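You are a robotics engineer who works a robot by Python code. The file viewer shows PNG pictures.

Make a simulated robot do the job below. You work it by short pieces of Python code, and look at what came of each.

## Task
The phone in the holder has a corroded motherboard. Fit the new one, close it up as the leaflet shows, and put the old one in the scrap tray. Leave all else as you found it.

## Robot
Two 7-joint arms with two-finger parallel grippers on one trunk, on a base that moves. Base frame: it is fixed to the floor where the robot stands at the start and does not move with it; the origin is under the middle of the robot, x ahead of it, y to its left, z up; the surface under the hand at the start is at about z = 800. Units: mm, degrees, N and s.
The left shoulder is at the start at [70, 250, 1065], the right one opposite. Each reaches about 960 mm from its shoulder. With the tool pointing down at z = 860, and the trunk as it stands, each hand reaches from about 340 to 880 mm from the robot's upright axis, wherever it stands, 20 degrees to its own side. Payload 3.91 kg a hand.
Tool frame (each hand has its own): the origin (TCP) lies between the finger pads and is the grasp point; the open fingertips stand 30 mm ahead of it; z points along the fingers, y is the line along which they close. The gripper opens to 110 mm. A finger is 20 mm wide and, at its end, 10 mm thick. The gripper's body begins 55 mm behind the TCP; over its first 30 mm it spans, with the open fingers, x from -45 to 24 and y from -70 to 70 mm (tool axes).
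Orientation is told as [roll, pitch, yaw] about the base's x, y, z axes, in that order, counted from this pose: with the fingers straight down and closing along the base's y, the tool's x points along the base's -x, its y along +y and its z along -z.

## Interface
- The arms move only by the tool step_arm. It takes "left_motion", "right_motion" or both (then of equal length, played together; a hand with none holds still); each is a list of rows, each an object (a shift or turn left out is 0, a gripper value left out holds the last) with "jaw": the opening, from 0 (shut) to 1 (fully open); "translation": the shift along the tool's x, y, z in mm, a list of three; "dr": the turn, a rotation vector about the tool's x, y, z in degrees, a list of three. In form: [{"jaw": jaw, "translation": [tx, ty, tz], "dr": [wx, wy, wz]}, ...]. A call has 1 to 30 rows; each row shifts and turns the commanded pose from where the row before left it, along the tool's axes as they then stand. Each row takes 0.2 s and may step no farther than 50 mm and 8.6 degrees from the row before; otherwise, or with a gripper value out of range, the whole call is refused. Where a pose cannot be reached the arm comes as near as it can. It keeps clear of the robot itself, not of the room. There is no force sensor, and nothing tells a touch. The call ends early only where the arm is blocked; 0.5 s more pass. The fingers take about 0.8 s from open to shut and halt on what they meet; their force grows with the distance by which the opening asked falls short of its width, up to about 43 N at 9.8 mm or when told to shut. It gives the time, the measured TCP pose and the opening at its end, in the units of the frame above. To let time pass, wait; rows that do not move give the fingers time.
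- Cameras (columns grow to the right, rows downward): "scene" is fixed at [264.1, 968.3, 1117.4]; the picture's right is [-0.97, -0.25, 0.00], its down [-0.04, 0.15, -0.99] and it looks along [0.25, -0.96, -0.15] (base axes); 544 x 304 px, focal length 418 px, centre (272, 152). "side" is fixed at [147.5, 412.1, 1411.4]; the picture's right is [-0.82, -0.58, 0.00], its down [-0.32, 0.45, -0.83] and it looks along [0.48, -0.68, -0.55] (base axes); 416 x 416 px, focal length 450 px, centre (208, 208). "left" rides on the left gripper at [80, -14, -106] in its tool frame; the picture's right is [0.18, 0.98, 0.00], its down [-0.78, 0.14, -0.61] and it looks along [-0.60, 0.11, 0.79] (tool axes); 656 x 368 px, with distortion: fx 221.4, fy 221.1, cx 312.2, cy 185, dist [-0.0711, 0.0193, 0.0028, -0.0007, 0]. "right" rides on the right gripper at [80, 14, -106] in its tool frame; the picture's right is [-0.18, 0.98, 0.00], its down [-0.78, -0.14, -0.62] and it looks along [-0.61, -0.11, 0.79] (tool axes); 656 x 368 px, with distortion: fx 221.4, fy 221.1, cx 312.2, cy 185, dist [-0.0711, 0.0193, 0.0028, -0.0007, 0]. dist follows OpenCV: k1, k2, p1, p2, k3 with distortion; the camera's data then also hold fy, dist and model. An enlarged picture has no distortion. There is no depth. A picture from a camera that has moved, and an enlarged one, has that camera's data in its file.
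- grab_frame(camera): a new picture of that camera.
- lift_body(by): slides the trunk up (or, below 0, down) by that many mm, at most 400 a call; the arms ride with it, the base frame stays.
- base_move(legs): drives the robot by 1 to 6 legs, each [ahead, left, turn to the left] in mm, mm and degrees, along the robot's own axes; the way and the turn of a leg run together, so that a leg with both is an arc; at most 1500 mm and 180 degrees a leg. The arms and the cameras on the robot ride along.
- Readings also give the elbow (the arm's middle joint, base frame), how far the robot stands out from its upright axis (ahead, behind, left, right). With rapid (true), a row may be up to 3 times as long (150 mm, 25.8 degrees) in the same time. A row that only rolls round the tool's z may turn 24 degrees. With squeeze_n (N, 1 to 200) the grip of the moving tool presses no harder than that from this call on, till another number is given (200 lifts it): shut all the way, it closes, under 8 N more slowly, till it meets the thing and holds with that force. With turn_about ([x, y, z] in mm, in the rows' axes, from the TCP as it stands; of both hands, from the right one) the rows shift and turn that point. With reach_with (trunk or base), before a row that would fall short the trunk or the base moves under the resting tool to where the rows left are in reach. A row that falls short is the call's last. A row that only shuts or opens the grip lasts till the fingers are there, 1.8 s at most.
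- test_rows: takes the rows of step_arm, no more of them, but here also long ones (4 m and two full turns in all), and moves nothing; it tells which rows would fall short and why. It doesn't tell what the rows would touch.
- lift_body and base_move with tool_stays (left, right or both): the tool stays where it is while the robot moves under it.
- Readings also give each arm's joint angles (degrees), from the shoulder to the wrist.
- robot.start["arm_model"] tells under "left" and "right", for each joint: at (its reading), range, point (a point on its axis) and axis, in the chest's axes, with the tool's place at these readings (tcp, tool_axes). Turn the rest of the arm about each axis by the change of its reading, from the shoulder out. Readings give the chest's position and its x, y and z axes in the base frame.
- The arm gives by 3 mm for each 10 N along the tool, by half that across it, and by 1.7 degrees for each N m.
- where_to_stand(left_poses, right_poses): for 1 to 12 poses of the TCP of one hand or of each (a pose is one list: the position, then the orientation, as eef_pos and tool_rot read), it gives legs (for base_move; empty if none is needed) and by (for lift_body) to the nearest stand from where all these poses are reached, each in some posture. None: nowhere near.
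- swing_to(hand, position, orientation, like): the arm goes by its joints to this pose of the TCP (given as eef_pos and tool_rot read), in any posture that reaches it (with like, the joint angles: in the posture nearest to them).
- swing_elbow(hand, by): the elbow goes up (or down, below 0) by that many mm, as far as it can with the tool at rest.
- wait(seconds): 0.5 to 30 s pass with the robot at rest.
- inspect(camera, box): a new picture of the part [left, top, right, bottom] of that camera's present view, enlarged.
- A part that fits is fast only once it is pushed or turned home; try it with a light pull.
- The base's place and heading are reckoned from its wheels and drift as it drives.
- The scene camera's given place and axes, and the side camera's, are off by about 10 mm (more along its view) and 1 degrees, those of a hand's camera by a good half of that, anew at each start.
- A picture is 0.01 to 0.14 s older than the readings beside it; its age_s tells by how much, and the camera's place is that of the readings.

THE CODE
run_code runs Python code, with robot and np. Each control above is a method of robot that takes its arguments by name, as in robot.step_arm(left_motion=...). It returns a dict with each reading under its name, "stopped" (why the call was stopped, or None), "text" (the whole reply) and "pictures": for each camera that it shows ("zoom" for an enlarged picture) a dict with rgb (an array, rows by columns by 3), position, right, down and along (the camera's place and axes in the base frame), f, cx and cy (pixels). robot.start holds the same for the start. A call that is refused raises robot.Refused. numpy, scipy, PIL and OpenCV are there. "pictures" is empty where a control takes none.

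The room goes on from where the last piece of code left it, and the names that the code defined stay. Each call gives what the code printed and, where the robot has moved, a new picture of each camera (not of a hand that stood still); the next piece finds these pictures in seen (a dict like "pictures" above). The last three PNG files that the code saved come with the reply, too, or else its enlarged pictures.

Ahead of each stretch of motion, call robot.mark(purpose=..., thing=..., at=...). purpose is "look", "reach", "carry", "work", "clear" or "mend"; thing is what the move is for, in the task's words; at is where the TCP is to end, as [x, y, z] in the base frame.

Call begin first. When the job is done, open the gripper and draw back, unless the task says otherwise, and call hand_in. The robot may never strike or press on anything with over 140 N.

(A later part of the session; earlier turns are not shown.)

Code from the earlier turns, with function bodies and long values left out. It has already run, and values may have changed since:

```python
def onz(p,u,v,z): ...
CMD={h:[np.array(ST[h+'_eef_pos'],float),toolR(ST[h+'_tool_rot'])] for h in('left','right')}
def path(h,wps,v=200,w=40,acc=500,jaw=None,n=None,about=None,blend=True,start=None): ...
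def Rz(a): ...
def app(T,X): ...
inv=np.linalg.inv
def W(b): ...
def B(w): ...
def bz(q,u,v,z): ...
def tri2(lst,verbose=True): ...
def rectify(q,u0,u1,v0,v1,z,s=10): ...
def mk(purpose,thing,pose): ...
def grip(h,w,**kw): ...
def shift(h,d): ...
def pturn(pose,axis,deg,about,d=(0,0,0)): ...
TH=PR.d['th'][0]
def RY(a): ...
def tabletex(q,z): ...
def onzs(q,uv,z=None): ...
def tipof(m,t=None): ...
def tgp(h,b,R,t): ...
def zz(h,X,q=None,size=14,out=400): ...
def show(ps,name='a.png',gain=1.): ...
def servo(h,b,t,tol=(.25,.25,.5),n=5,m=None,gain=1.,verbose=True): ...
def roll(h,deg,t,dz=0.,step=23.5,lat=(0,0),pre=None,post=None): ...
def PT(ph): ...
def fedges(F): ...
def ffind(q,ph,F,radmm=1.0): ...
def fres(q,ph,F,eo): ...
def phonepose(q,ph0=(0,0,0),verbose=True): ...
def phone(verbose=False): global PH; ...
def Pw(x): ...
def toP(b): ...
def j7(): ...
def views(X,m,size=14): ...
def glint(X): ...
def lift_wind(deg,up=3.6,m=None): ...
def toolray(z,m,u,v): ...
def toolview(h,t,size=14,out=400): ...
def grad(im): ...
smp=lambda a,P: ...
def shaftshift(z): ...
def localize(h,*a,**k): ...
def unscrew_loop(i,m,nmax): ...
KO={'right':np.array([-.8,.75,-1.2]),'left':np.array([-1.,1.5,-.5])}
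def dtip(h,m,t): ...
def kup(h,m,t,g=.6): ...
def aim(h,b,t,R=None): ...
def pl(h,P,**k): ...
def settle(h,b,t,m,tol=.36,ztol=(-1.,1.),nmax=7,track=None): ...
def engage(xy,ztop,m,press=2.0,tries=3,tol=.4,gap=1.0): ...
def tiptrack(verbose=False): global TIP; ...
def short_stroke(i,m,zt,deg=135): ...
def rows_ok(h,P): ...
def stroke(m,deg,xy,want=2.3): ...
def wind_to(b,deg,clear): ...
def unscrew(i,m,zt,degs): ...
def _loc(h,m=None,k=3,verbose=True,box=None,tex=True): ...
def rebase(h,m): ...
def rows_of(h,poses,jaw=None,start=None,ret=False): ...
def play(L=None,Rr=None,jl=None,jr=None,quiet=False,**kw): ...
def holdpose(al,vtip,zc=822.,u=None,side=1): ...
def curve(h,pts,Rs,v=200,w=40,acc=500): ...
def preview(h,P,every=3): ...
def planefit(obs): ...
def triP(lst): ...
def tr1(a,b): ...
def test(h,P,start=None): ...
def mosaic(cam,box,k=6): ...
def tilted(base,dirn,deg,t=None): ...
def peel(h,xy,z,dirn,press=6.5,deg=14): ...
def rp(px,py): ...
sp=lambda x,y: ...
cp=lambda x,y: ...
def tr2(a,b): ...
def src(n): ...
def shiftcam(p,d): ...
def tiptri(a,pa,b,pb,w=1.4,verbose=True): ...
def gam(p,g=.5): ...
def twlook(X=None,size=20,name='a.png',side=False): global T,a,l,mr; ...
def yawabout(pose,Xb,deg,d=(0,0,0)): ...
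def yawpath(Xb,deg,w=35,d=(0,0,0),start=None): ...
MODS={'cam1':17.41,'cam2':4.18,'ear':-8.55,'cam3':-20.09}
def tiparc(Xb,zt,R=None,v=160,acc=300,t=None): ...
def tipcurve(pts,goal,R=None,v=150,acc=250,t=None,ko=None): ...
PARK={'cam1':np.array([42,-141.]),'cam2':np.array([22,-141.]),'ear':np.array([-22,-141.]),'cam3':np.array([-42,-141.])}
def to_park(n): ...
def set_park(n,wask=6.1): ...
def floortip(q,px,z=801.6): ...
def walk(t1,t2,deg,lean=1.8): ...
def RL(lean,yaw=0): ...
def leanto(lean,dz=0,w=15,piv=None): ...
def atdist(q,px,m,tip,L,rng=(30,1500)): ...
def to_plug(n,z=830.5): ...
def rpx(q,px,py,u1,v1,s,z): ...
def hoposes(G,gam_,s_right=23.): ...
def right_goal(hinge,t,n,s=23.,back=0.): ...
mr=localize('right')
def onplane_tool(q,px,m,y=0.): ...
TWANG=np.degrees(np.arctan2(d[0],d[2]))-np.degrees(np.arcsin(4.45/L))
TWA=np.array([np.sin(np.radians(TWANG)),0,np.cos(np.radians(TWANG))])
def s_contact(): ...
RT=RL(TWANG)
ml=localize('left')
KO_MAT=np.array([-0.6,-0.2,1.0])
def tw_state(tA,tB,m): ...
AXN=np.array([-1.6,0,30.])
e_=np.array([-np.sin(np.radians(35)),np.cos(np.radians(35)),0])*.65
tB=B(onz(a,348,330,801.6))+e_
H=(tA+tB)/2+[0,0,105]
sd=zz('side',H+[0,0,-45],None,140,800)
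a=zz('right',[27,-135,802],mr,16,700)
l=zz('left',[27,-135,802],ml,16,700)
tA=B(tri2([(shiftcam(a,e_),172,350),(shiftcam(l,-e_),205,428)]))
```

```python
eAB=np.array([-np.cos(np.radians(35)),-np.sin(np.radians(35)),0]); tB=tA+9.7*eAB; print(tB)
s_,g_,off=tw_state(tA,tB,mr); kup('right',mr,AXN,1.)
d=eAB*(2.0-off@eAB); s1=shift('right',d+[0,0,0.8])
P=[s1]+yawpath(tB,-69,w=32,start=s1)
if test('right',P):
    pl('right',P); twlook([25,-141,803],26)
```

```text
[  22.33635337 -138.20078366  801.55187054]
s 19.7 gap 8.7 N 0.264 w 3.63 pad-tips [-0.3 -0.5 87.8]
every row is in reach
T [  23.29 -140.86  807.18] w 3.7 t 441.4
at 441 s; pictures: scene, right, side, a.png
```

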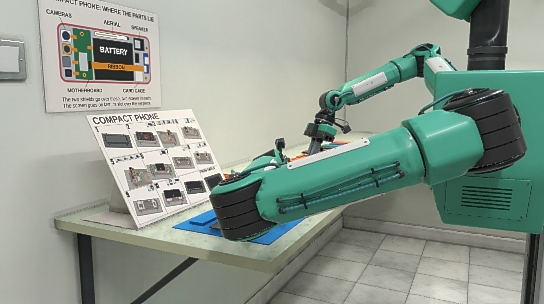

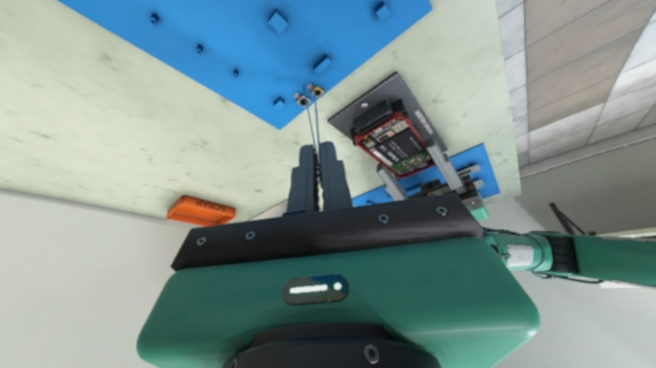

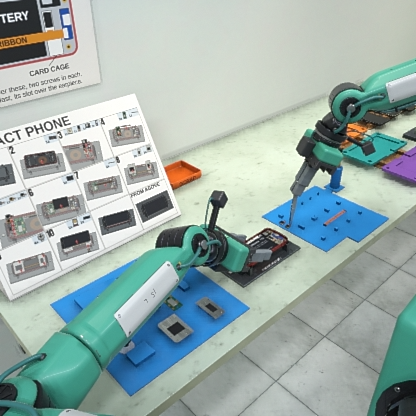

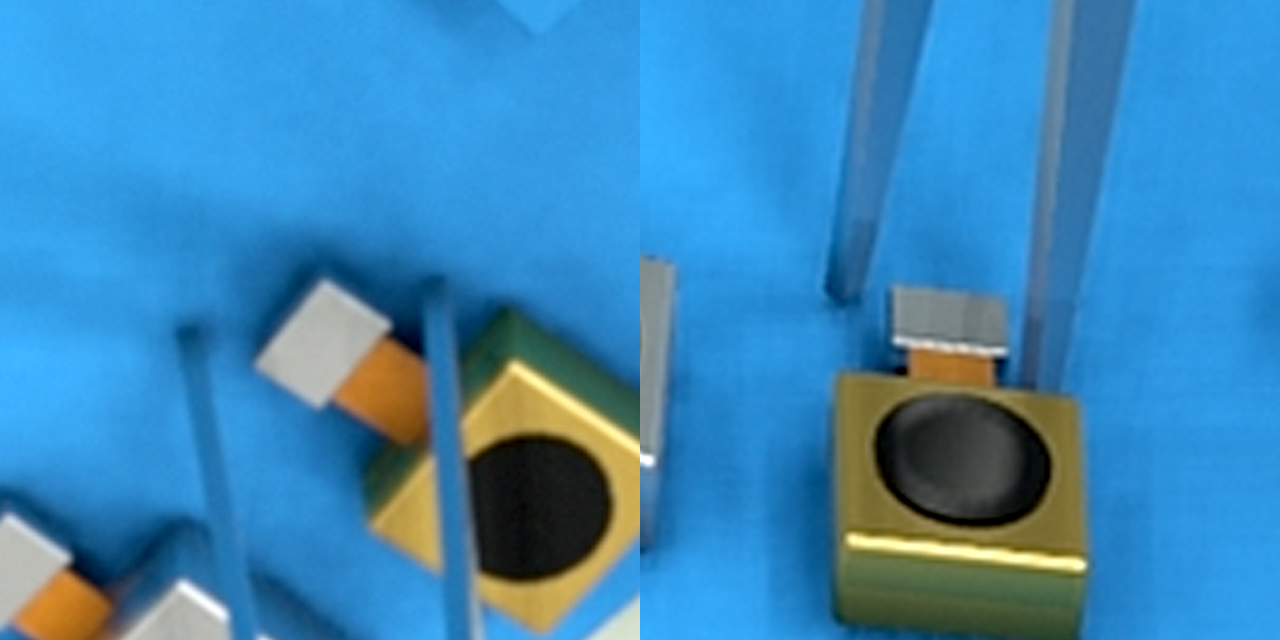

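```python
def yaw_of(R): y=Rz(-TH)@R[:,1]; return np.degrees(np.arctan2(-y[1],-y[0]))
def ftip(q,px,m):
    ps=np.radians(yaw_of(m['tool'][:3,:3])); return B(onz(q,*px,801.6))+.65*np.array([-np.sin(ps),np.cos(ps),0])
tA=ftip(a,(191,328),mr); tB=ftip(a,(435,279),mr); print(tA,tB,B(onz(a,255,365,803.3)),B(onz(a,324,280,803.3)))
s_,g_,off=tw_state(tA,tB,mr); kup('right',mr,AXN,1.)
def stance(t1,t2,off,tilt,lean=1.8,start=None,dz=0):
    "weight on t1: pads' axis point lean mm toward it, hand tipped by tilt degrees toward it"
    e=(t1-t2)*[1,1,0]; e/=np.linalg.norm(e); d=e*(lean-off@e)+[0,0,dz]
    return pturn(start or CMD['right'],np.cross([0,0,1],e),tilt,AXN,d)
s1=stance(tA,tB,off,3.5)
P=path('right',[s1],w=15,v=15,about=AXN)+yawpath(tA,42,w=30,start=s1)
if test('right',P):
    pl('right',P); twlook([25,-143,803],26)
```

```text
[  29.94239187 -143.20190086  801.52522239] [  21.5126834  -137.55134631  801.52772961] [  28.17127737 -141.58332217  803.22628755] [  23.51713012 -142.31116341  803.2256231 ]
s 18.3 gap 9.1 N 0.26 w 3.59 pad-tips [-2.8 -0.3 89.2]
every row is in reach
T [  23.76 -145.85  806.89] w 3.7 t 444.1
at 444 s; pictures: scene, right, side, a.png
```

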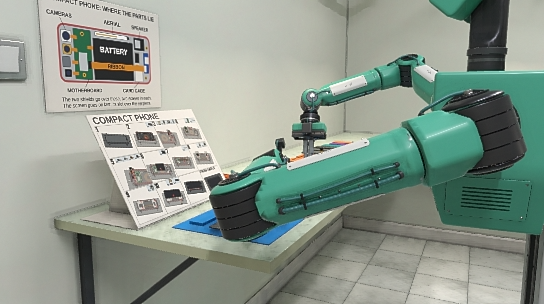

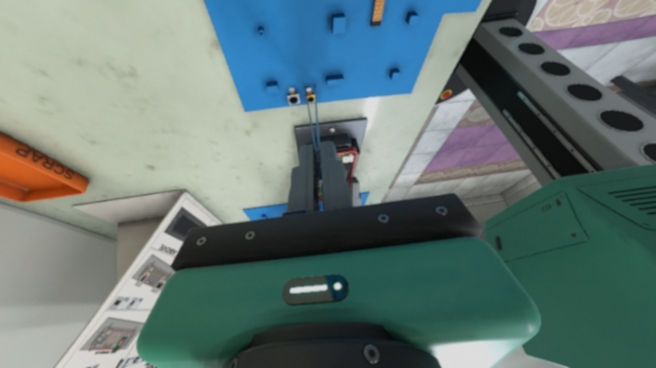

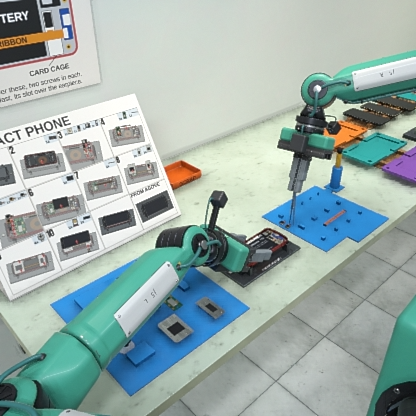

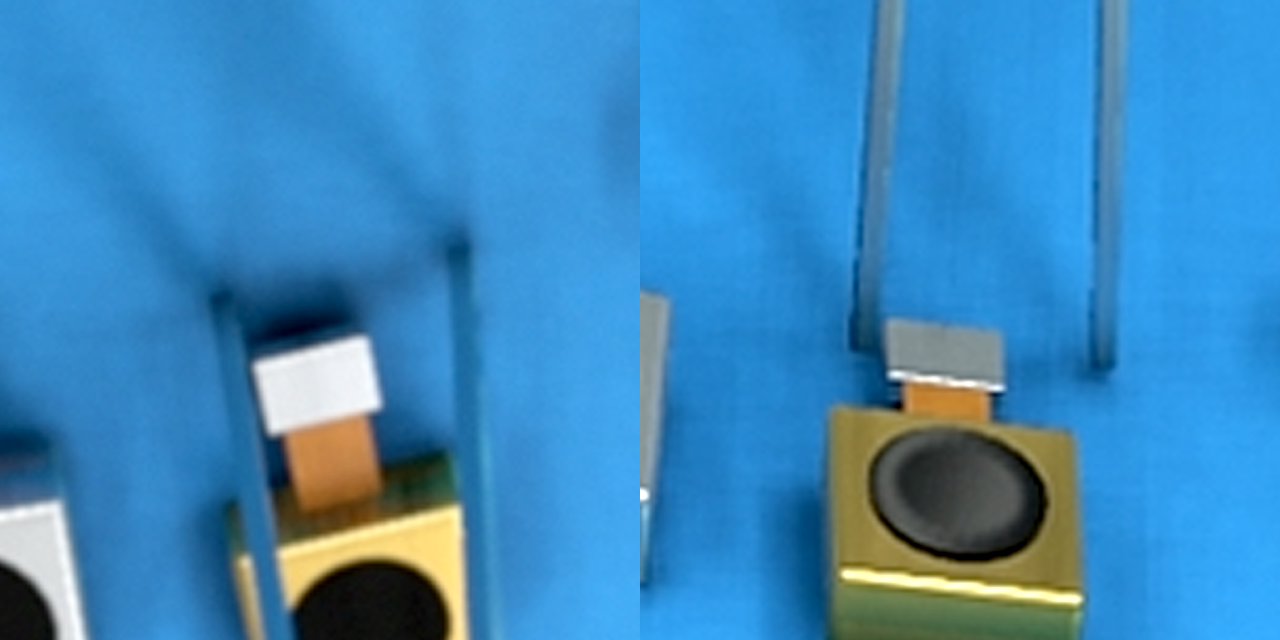

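```python
tA=ftip(a,(222,294),mr); tB=ftip(a,(456,238),mr); print(tA,tB); s_,g_,off=tw_state(tA,tB,mr)
pl('right',path('right',[shift('right',[0,0.8,-(24-s_)])],v=15))
grip('right',0,squeeze_n=4)
twlook([25,-143,803],20)
```

```text
[  28.70947098 -142.97712732  801.52523965] [  19.07644287 -144.28640601  801.52396937]
s 18.7 gap 8.7 N 0.277 w 3.55 pad-tips [ 4.9 -1.5 88.7]
right t 445.8 pos [ 488.2 -417.1  913.5] rot [3.9, -23.1, 84.5] w 1.8 err [-3.5 -2.4  2.4] [-0.59  0.06 -0.44] q [-47.0, 121.9, 36.7, 102.4, -47.3, 65.7, 108.8]
T [  23.72 -146.19  802.99] w 1.8 t 445.8
at 446 s; pictures: scene, right, side, a.png
```

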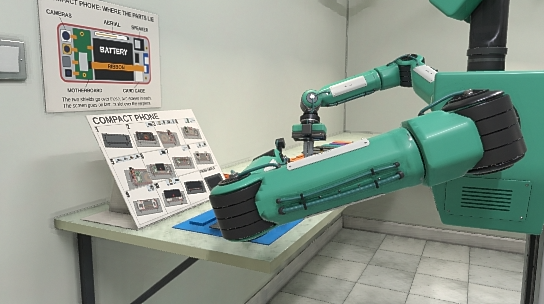

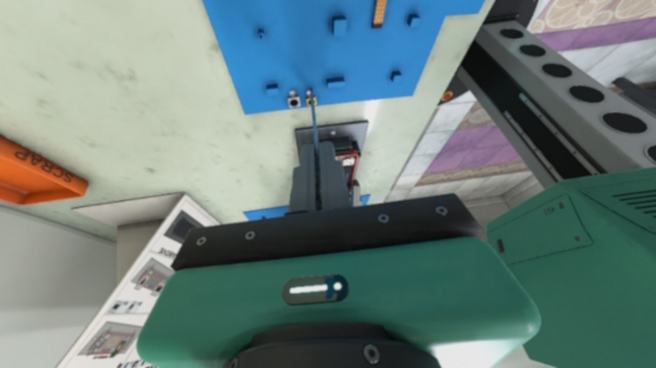

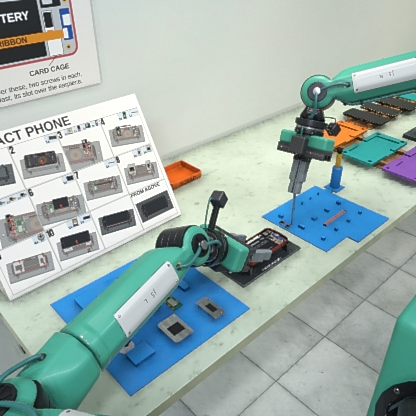

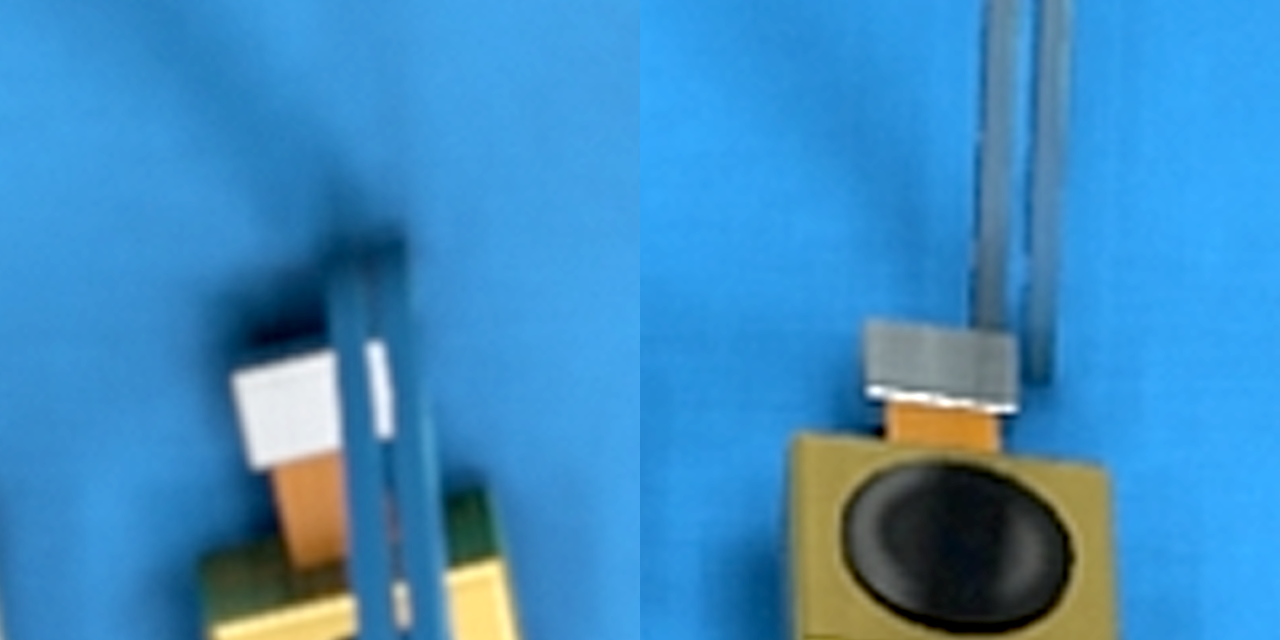

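```python
tp=ftip(a,(368,243),mr); TW=app(inv(mr['tool']),W(tp)); TW[1]=0; print(tp,TW)
def tw_angle():
    "angle of the tweezers in the hand, from the heel seen by the side camera"
    m=mr; hp=B(app(m['tool'],TW-117.5*TWA)); sd=zz('side',hp+[0,0,-8],None,36,600); return sd
sd=tw_angle(); show([gam(sd,.8)],'b.png')
grip('right',0,squeeze_n=35)
```

```text
[  23.14685275 -143.78481433  801.5244785 ] [ 30.03829063   0.         108.90983523]
right t 446.3 pos [ 487.7 -417.4  913.5] rot [3.9, -23.3, 84.6] w 1.2 err [-4.  -2.7  2.4] [-0.4   0.04 -0.34] q [-47.0, 121.8, 36.7, 102.5, -47.3, 65.8, 108.8]
at 446 s; pictures: scene, side, b.png
```

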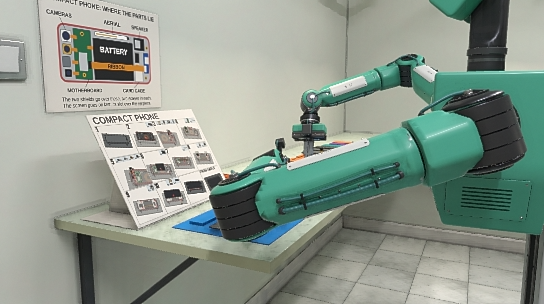

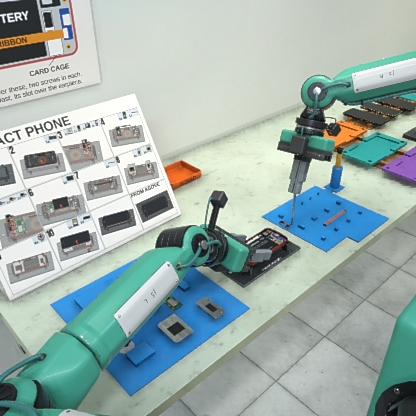

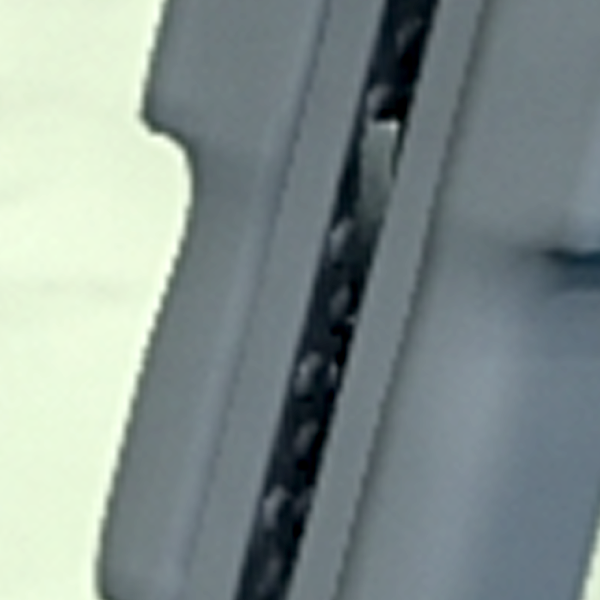

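```python
def set_angle(sd,px,m):
    global TWANG,TWA,RT,AXN
    hh=onplane_tool(sd,px,m,0); d=TW-hh; L=np.linalg.norm(d); TWANG=np.degrees(np.arctan2(d[0],d[2]))-np.degrees(np.arcsin(4.45/L))
    TWA=np.array([np.sin(np.radians(TWANG)),0,np.cos(np.radians(TWANG))]); s,x=s_contact(); AXN=np.array([x,0,30.]); RT=RL(TWANG)
    print('heel',hh.round(1),'L',round(L,1),'angle',round(TWANG,1),'s',round(s,1),'axis x',round(x,1))
set_angle(sd,(380,124),mr)
print(atdist(sd,(380,124),mr,TW,117.6))
```

```text
heel [-10.4   0.   -2.3] L 118.3 angle 17.8 s 24.0 axis x 4.7
[[ -8.72653937  -0.78543819  -2.11638227]
 [ 75.51720683 -40.77930913   8.43368946]]
at 446 s; pictures: none, as the robot has not moved
```

```python
TWANG=17.5; RT=RL(TWANG-0.7); PLV=44.4
CAM2_PARK=(np.array([28.17,-141.58]),np.array([23.52,-142.31])); CAM1_PARK=(np.array([44.67,-143.46]),np.array([39.75,-143.96]))
KO_PH=np.array([-1.2,0.3,0.3])
to_plug('ear',831.3)
print(Rz(-TH)@mr['tool'][:3,:3]@TWA)
```

```text
[[22.0, -142.0, 804.0], [20.0, -139.0, 816.0], [16.0, -131.0, 836.0], [9.0, -108.0, 847.0], [4.0, -83.0, 847.0], [-1.0, -59.0, 846.0], [-5.0, -34.0, 846.0], [-6.0, -9.0, 846.0], [-7.0, 17.0, 846.0], [-8.0, 38.0, 845.0], [-8.0, 44.0, 835.0], [-8.0, 44.0, 831.0]]
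every row is in reach
T [ -7.95  43.03 830.75] w 1.2 t 449.0
[-0.00291165 -0.02637885 -0.99964778]
at 449 s; pictures: scene, right, side, a.png
```

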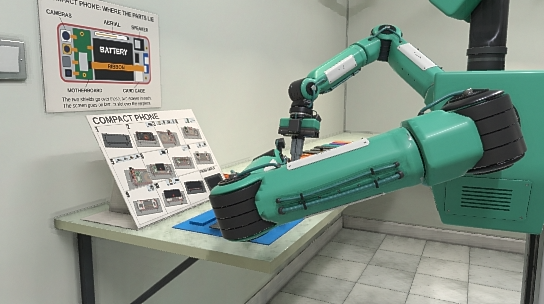

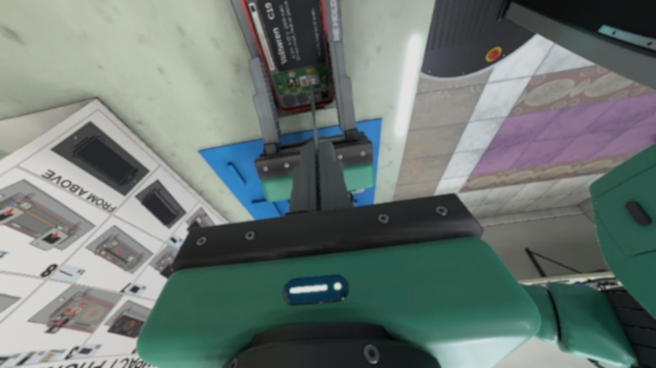

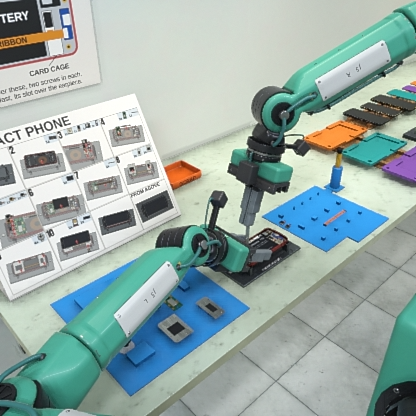

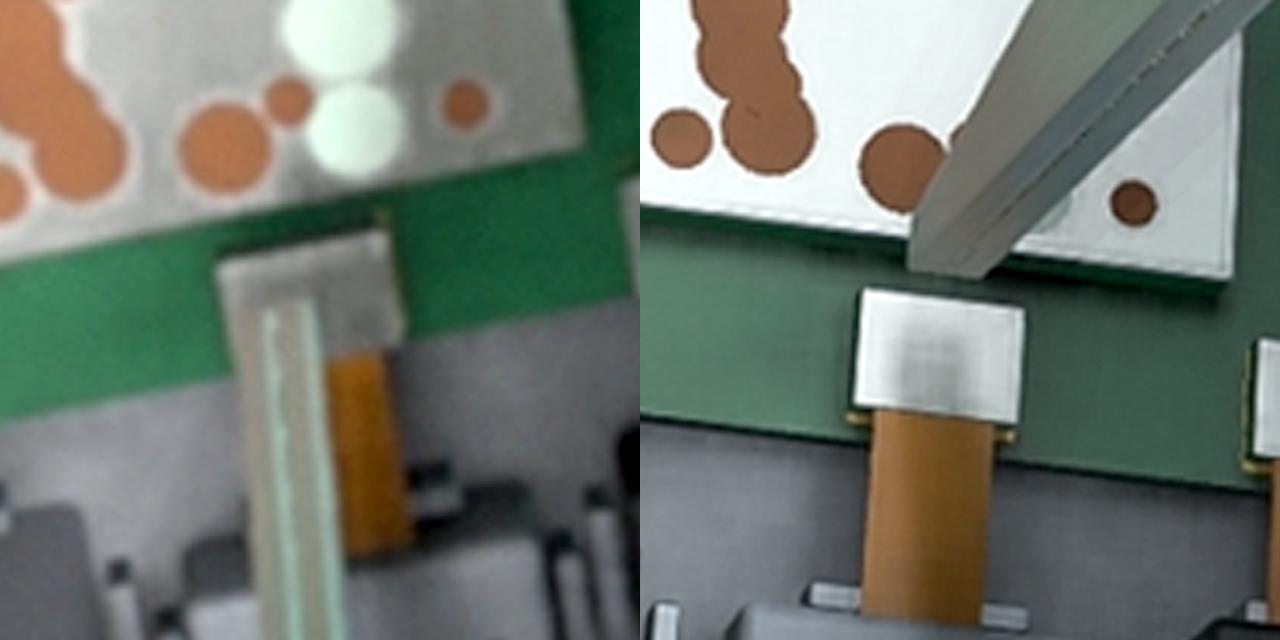

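```python
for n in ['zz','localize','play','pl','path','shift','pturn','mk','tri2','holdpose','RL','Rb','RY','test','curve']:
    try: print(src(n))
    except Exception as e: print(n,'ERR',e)
twlook([MODS['ear'],PLV,828.5],18)
print(PLV,MODS,KO,KO_PH,KO_MAT)
```

```text
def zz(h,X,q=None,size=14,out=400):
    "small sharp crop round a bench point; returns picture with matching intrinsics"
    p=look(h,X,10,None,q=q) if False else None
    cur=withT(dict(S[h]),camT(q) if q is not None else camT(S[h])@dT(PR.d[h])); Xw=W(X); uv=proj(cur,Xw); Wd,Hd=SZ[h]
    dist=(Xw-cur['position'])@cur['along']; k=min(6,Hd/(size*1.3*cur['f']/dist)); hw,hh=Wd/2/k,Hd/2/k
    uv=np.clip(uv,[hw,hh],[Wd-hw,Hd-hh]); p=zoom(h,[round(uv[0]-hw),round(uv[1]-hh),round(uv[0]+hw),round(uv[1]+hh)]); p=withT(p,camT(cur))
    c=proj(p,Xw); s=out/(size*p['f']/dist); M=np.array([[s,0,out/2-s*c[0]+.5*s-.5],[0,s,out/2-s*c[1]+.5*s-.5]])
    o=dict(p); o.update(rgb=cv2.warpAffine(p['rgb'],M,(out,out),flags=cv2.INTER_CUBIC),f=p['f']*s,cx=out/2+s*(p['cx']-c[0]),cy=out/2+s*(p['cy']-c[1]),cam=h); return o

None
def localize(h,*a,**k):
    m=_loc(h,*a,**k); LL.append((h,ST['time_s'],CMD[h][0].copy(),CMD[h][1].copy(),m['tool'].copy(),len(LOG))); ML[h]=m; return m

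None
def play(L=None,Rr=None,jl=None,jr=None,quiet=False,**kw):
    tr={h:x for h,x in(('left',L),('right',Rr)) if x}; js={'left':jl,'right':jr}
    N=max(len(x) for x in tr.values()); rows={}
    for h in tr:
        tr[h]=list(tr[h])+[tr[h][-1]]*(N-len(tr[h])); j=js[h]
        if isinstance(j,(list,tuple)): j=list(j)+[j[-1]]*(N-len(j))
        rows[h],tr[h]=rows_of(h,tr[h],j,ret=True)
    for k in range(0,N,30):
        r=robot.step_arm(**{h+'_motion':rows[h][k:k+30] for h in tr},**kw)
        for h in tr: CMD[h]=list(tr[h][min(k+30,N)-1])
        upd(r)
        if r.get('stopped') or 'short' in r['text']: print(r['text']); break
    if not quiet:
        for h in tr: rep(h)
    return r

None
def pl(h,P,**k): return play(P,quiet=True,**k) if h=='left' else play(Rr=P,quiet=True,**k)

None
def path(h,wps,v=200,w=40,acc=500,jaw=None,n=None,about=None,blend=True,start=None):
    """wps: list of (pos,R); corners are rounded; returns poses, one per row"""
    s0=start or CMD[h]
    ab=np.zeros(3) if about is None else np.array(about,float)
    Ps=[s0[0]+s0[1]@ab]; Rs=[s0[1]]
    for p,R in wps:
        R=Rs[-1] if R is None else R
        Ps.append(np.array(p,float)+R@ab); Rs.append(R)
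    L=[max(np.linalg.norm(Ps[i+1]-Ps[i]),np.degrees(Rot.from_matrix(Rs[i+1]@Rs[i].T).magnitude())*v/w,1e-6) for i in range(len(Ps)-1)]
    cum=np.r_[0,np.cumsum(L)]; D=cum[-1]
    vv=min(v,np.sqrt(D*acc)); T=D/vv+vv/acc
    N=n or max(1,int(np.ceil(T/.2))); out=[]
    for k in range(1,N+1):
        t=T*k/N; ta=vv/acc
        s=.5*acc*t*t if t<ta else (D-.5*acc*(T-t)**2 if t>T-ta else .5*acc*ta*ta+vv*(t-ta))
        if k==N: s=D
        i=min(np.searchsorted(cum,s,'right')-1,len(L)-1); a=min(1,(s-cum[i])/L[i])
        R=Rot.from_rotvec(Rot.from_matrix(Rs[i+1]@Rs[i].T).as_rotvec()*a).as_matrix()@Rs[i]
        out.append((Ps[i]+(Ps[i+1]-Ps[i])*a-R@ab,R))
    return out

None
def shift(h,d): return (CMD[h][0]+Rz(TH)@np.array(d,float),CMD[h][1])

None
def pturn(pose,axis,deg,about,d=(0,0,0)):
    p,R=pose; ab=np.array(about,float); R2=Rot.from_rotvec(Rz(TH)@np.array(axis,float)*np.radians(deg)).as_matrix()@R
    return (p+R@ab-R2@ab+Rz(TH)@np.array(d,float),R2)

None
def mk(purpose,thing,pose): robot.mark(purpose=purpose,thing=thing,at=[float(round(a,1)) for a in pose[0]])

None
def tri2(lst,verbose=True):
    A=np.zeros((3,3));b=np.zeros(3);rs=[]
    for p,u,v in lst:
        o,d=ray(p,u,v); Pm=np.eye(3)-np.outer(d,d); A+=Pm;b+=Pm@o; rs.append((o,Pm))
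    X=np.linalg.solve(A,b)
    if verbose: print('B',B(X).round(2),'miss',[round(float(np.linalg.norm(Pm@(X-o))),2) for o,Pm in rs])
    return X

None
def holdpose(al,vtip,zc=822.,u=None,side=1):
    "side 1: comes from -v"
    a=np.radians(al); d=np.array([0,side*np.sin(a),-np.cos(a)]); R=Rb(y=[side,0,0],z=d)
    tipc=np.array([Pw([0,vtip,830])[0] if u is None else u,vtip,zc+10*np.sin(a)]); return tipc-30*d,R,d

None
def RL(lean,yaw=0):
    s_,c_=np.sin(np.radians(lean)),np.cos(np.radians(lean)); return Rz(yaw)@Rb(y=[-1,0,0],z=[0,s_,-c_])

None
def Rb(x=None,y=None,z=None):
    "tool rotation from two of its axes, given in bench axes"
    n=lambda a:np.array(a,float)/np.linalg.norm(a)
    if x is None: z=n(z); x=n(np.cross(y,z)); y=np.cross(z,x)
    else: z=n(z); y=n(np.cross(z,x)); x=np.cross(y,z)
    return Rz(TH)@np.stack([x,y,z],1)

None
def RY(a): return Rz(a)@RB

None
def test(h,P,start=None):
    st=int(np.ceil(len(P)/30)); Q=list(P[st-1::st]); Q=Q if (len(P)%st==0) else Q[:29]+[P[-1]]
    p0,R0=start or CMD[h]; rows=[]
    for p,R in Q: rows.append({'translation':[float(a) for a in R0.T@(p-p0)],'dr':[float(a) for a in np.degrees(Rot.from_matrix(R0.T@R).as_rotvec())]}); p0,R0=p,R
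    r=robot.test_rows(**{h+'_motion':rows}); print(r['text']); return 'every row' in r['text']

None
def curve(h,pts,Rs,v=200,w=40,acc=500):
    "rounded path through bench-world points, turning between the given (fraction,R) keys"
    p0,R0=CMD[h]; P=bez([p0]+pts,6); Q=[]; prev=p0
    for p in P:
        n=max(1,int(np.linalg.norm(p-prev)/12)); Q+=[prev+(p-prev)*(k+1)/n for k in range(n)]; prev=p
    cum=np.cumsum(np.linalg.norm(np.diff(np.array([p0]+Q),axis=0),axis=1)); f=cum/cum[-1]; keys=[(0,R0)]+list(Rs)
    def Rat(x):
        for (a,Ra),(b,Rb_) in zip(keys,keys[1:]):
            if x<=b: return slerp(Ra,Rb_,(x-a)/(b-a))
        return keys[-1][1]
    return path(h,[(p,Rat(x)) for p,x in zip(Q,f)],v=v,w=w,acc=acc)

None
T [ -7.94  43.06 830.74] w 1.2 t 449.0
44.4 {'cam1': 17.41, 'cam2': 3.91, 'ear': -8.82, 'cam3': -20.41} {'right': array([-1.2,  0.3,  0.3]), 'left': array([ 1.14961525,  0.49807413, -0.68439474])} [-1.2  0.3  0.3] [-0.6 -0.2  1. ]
at 449 s; pictures: a.png
```

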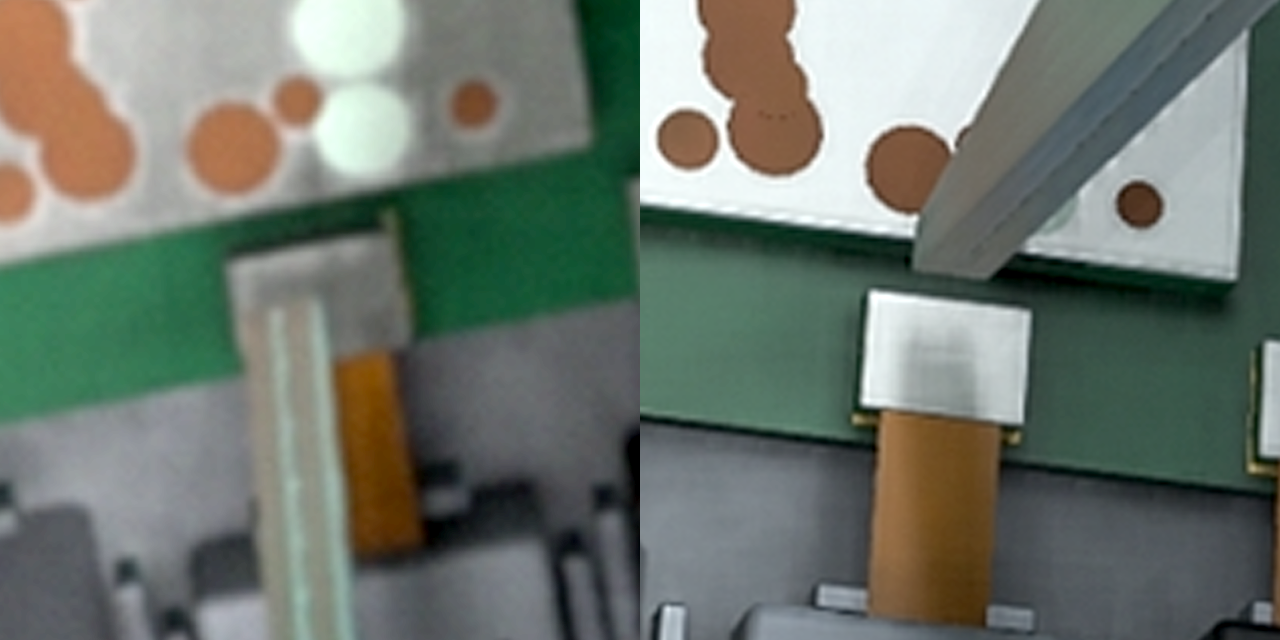

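```python
t1=tiptri(a,(284,305),l,(313,274),w=1.3); print(t1)
# plug top corners
for pa,pb in [((229,259),(230,291)),((394,230),(391,311)),((411,343),(385,423))]:
    tri2([(a,*pa),(l,*pb)])
print(bz.__doc__, B(onz(a,318,302,826.5)),B(onz(l,307,357,826.5)))
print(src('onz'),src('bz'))
```

```text
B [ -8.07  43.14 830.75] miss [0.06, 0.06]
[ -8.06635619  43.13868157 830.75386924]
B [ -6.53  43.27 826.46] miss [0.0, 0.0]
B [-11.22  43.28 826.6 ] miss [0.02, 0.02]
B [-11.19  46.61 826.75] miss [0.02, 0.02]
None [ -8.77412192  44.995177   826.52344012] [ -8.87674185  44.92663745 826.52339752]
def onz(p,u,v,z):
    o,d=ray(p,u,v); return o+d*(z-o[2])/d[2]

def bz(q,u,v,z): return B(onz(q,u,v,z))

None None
at 449 s; pictures: none, as the robot has not moved
```

```python
TW=inv(mr['tool'])[:3,:3]@W(t1)+inv(mr['tool'])[:3,3]; print(TW)
d=np.array([-8.85,44.5,828.7])-t1
g=shift('right',d); mk('reach','earpiece',g)
pl('right',path('right',[g],v=10))
twlook([MODS['ear'],PLV,828],18)
```

```text
[ 29.9545904    0.12739146 108.91737324]
T [ -9.4   44.71 828.78] w 1.2 t 449.7
at 450 s; pictures: scene, side, a.png
```

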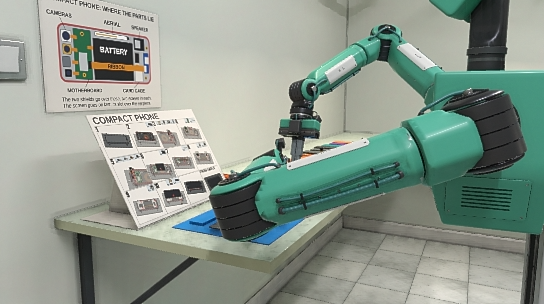

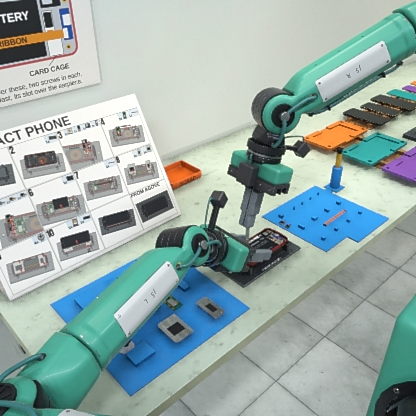

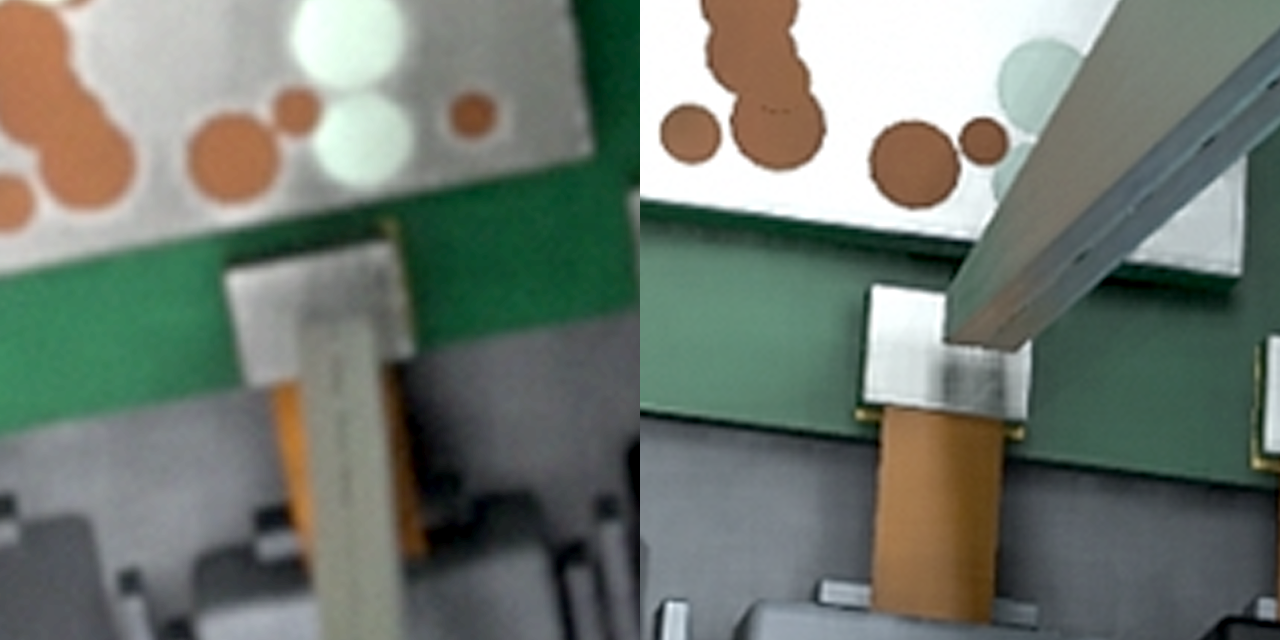

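```python
mk('reach','earpiece',CMD['right'])
grip('right',3.6)
twlook([MODS['ear'],PLV,827],18)
```

```text
right t 450.7 pos [ 489.7 -211.9  941.1] rot [-0.2, -16.7, 78.4] w 3.4 err [-2.6 -1.8 -0.8] [-0.12 -0.16 -0.24] q [-45.4, 144.6, 43.9, 115.4, -52.0, 48.4, 146.2]
T [ -8.45  44.72 829.16] w 3.4 t 450.7
at 451 s; pictures: scene, side, a.png
```

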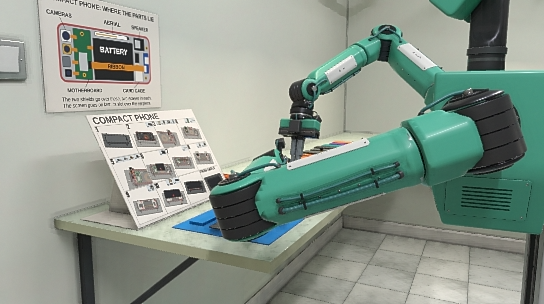

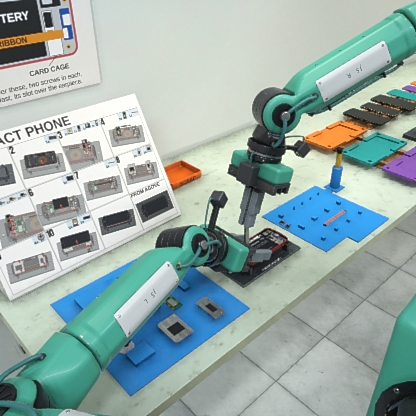

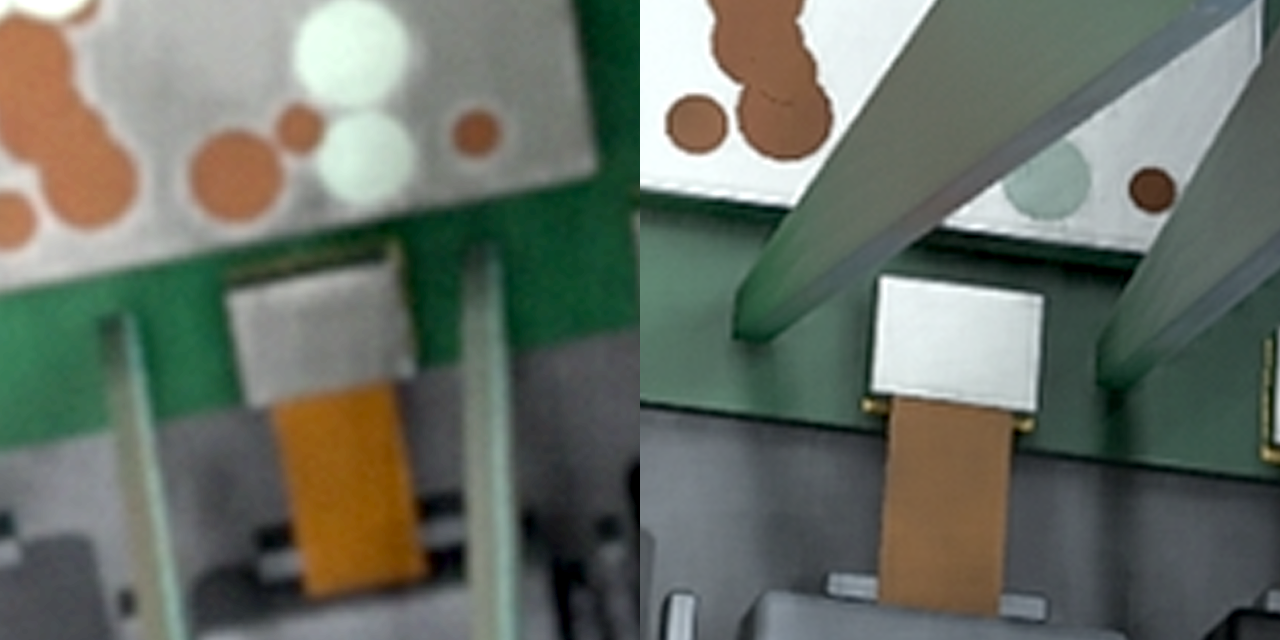

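```python
tA=tiptri(a,(115,316),l,(112,340),w=1.3); tB=tiptri(a,(482,246),l,(476,388),w=1.3)
print(tw_state(tA,tB,mr))
```

```text
B [ -3.14  44.65 825.5 ] miss [0.06, 0.06]
B [-13.65  44.68 825.52] miss [0.06, 0.06]
s 20.4 gap 9.5 N 0.215 w 3.85 pad-tips [-0.   1.5 86.5]
(np.float64(20.424377120249876), np.float64(9.51542528288669), array([-0.04067197,  1.51408559, 86.50564267]))
at 451 s; pictures: none, as the robot has not moved
```

```python
g=shift('right',[-0.3,0,-3.5]); mk('reach','earpiece',g)
pl('right',path('right',[g],v=12))
grip('right',0,squeeze_n=40)
twlook([MODS['ear'],PLV,827],18)
```

```text
right t 452.1 pos [ 490.4 -211.3  937.6] rot [0.1, -16.6, 78.4] w 1.6 err [-1.6 -1.3 -0.7] [-0.16  0.14 -0.16] q [-45.6, 144.9, 43.6, 115.5, -52.2, 48.0, 146.4]
T [ -9.03  44.85 825.09] w 1.6 t 452.1
at 452 s; pictures: scene, right, side, a.png
```

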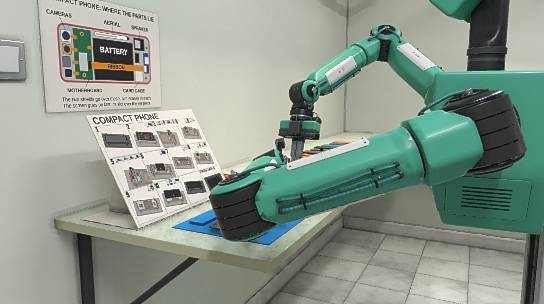

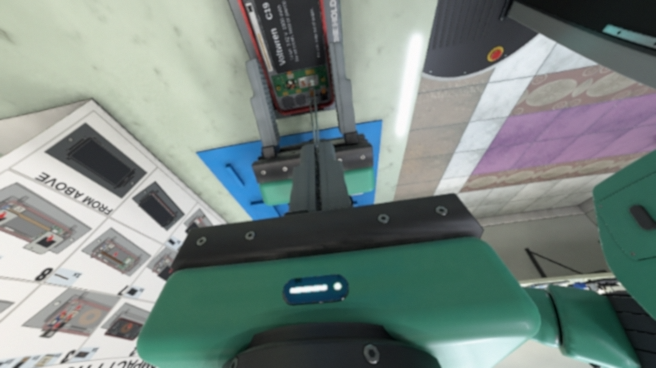

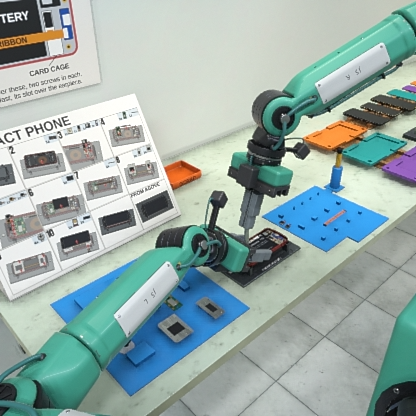

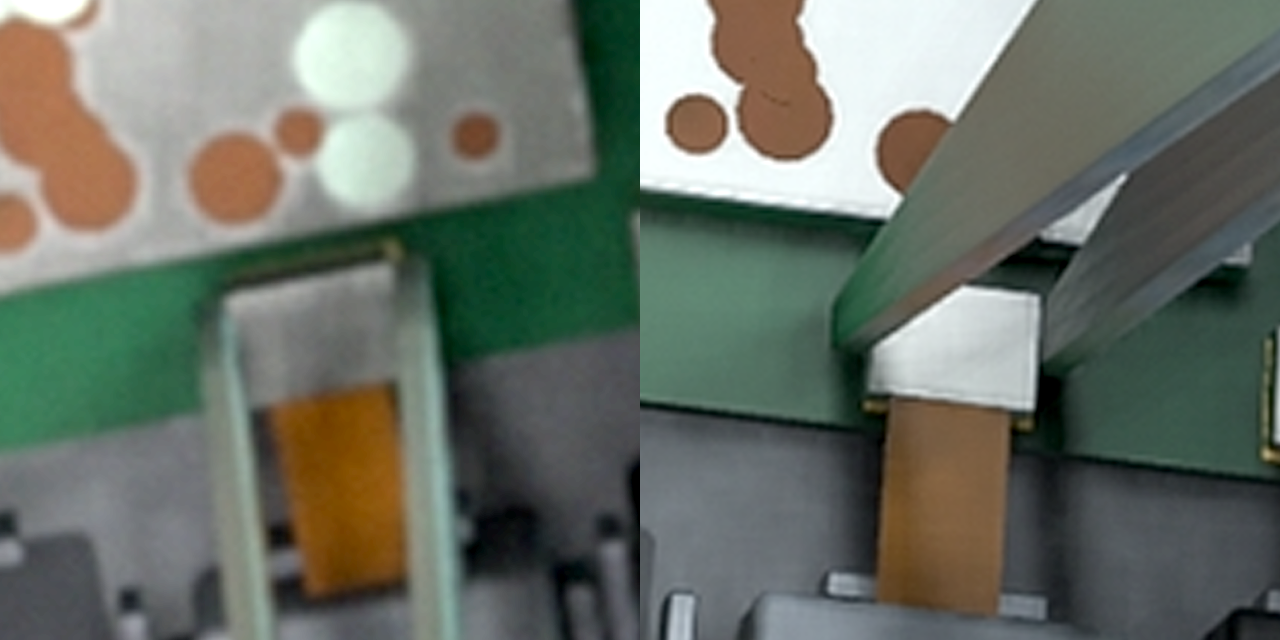

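```python
g=shift('right',[0,0,4.5]); mk('work','earpiece',g)
pl('right',path('right',[g],v=6))
twlook([MODS['ear'],PLV+5,829],30)
```

```text
T [ -9.12  45.25 830.09] w 1.6 t 453.2
at 453 s; pictures: scene, right, side, a.png
```

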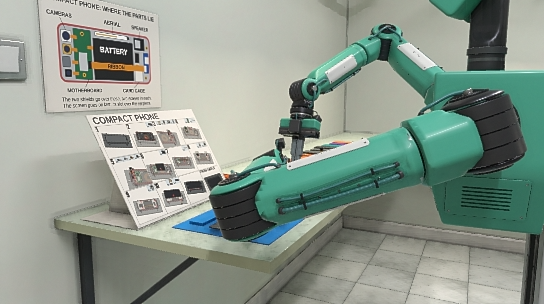

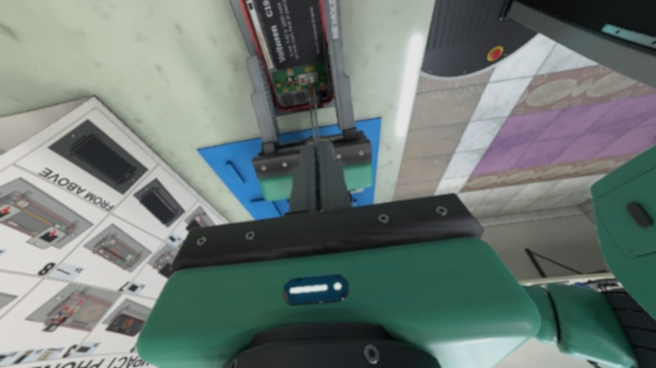

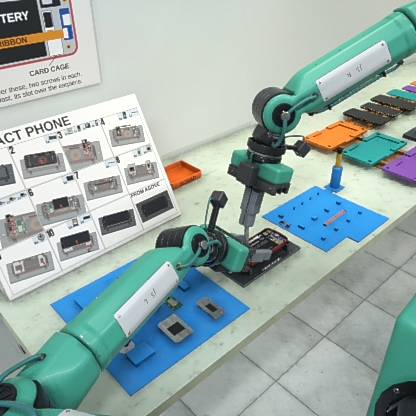

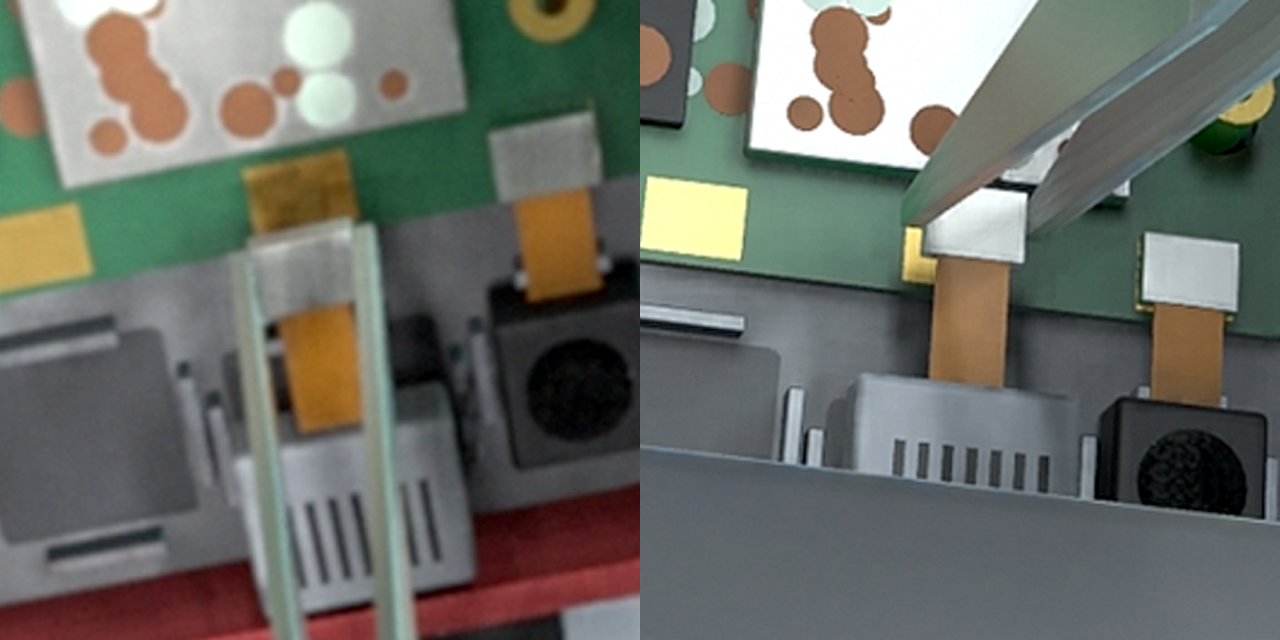

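```python
tA=tiptri(a,(243,250),l,(272,225),w=1.3); tB=tiptri(a,(365,222),l,(397,236),w=1.3)
tm=(tA+tB)/2; TWn=app(inv(mr['tool']),W(tm)); print(TWn,TW)
TW=TWn; print(s_contact(), PARK)
to_park('ear')
```

```text
B [ -5.98  44.98 830.62] miss [0.05, 0.05]
B [-11.81  44.73 830.75] miss [0.07, 0.07]
[ 30.16317939  -0.09949017 108.23375279] [ 29.9545904    0.12739146 108.91737324]
(np.float64(24.755988114425307), np.float64(5.022546799951861)) {'cam1': array([  42., -141.]), 'cam2': array([  21., -141.]), 'ear': array([ -22., -141.]), 'cam3': array([ -42., -141.])}
[[-9.0, 45.0, 835.0], [-8.0, 38.0, 845.0], [-7.0, 14.0, 845.0], [-7.0, -15.0, 845.0], [-9.0, -44.0, 845.0], [-13.0, -73.0, 845.0], [-16.0, -102.0, 845.0], [-20.0, -130.0, 843.0], [-21.0, -141.0, 823.0], [-21.0, -141.0, 809.0], [-21.0, -141.0, 805.0]]
every row is in reach
T [ -20.86 -141.45  806.26] w 1.6 t 455.7
at 456 s; pictures: scene, right, side, a.png
```

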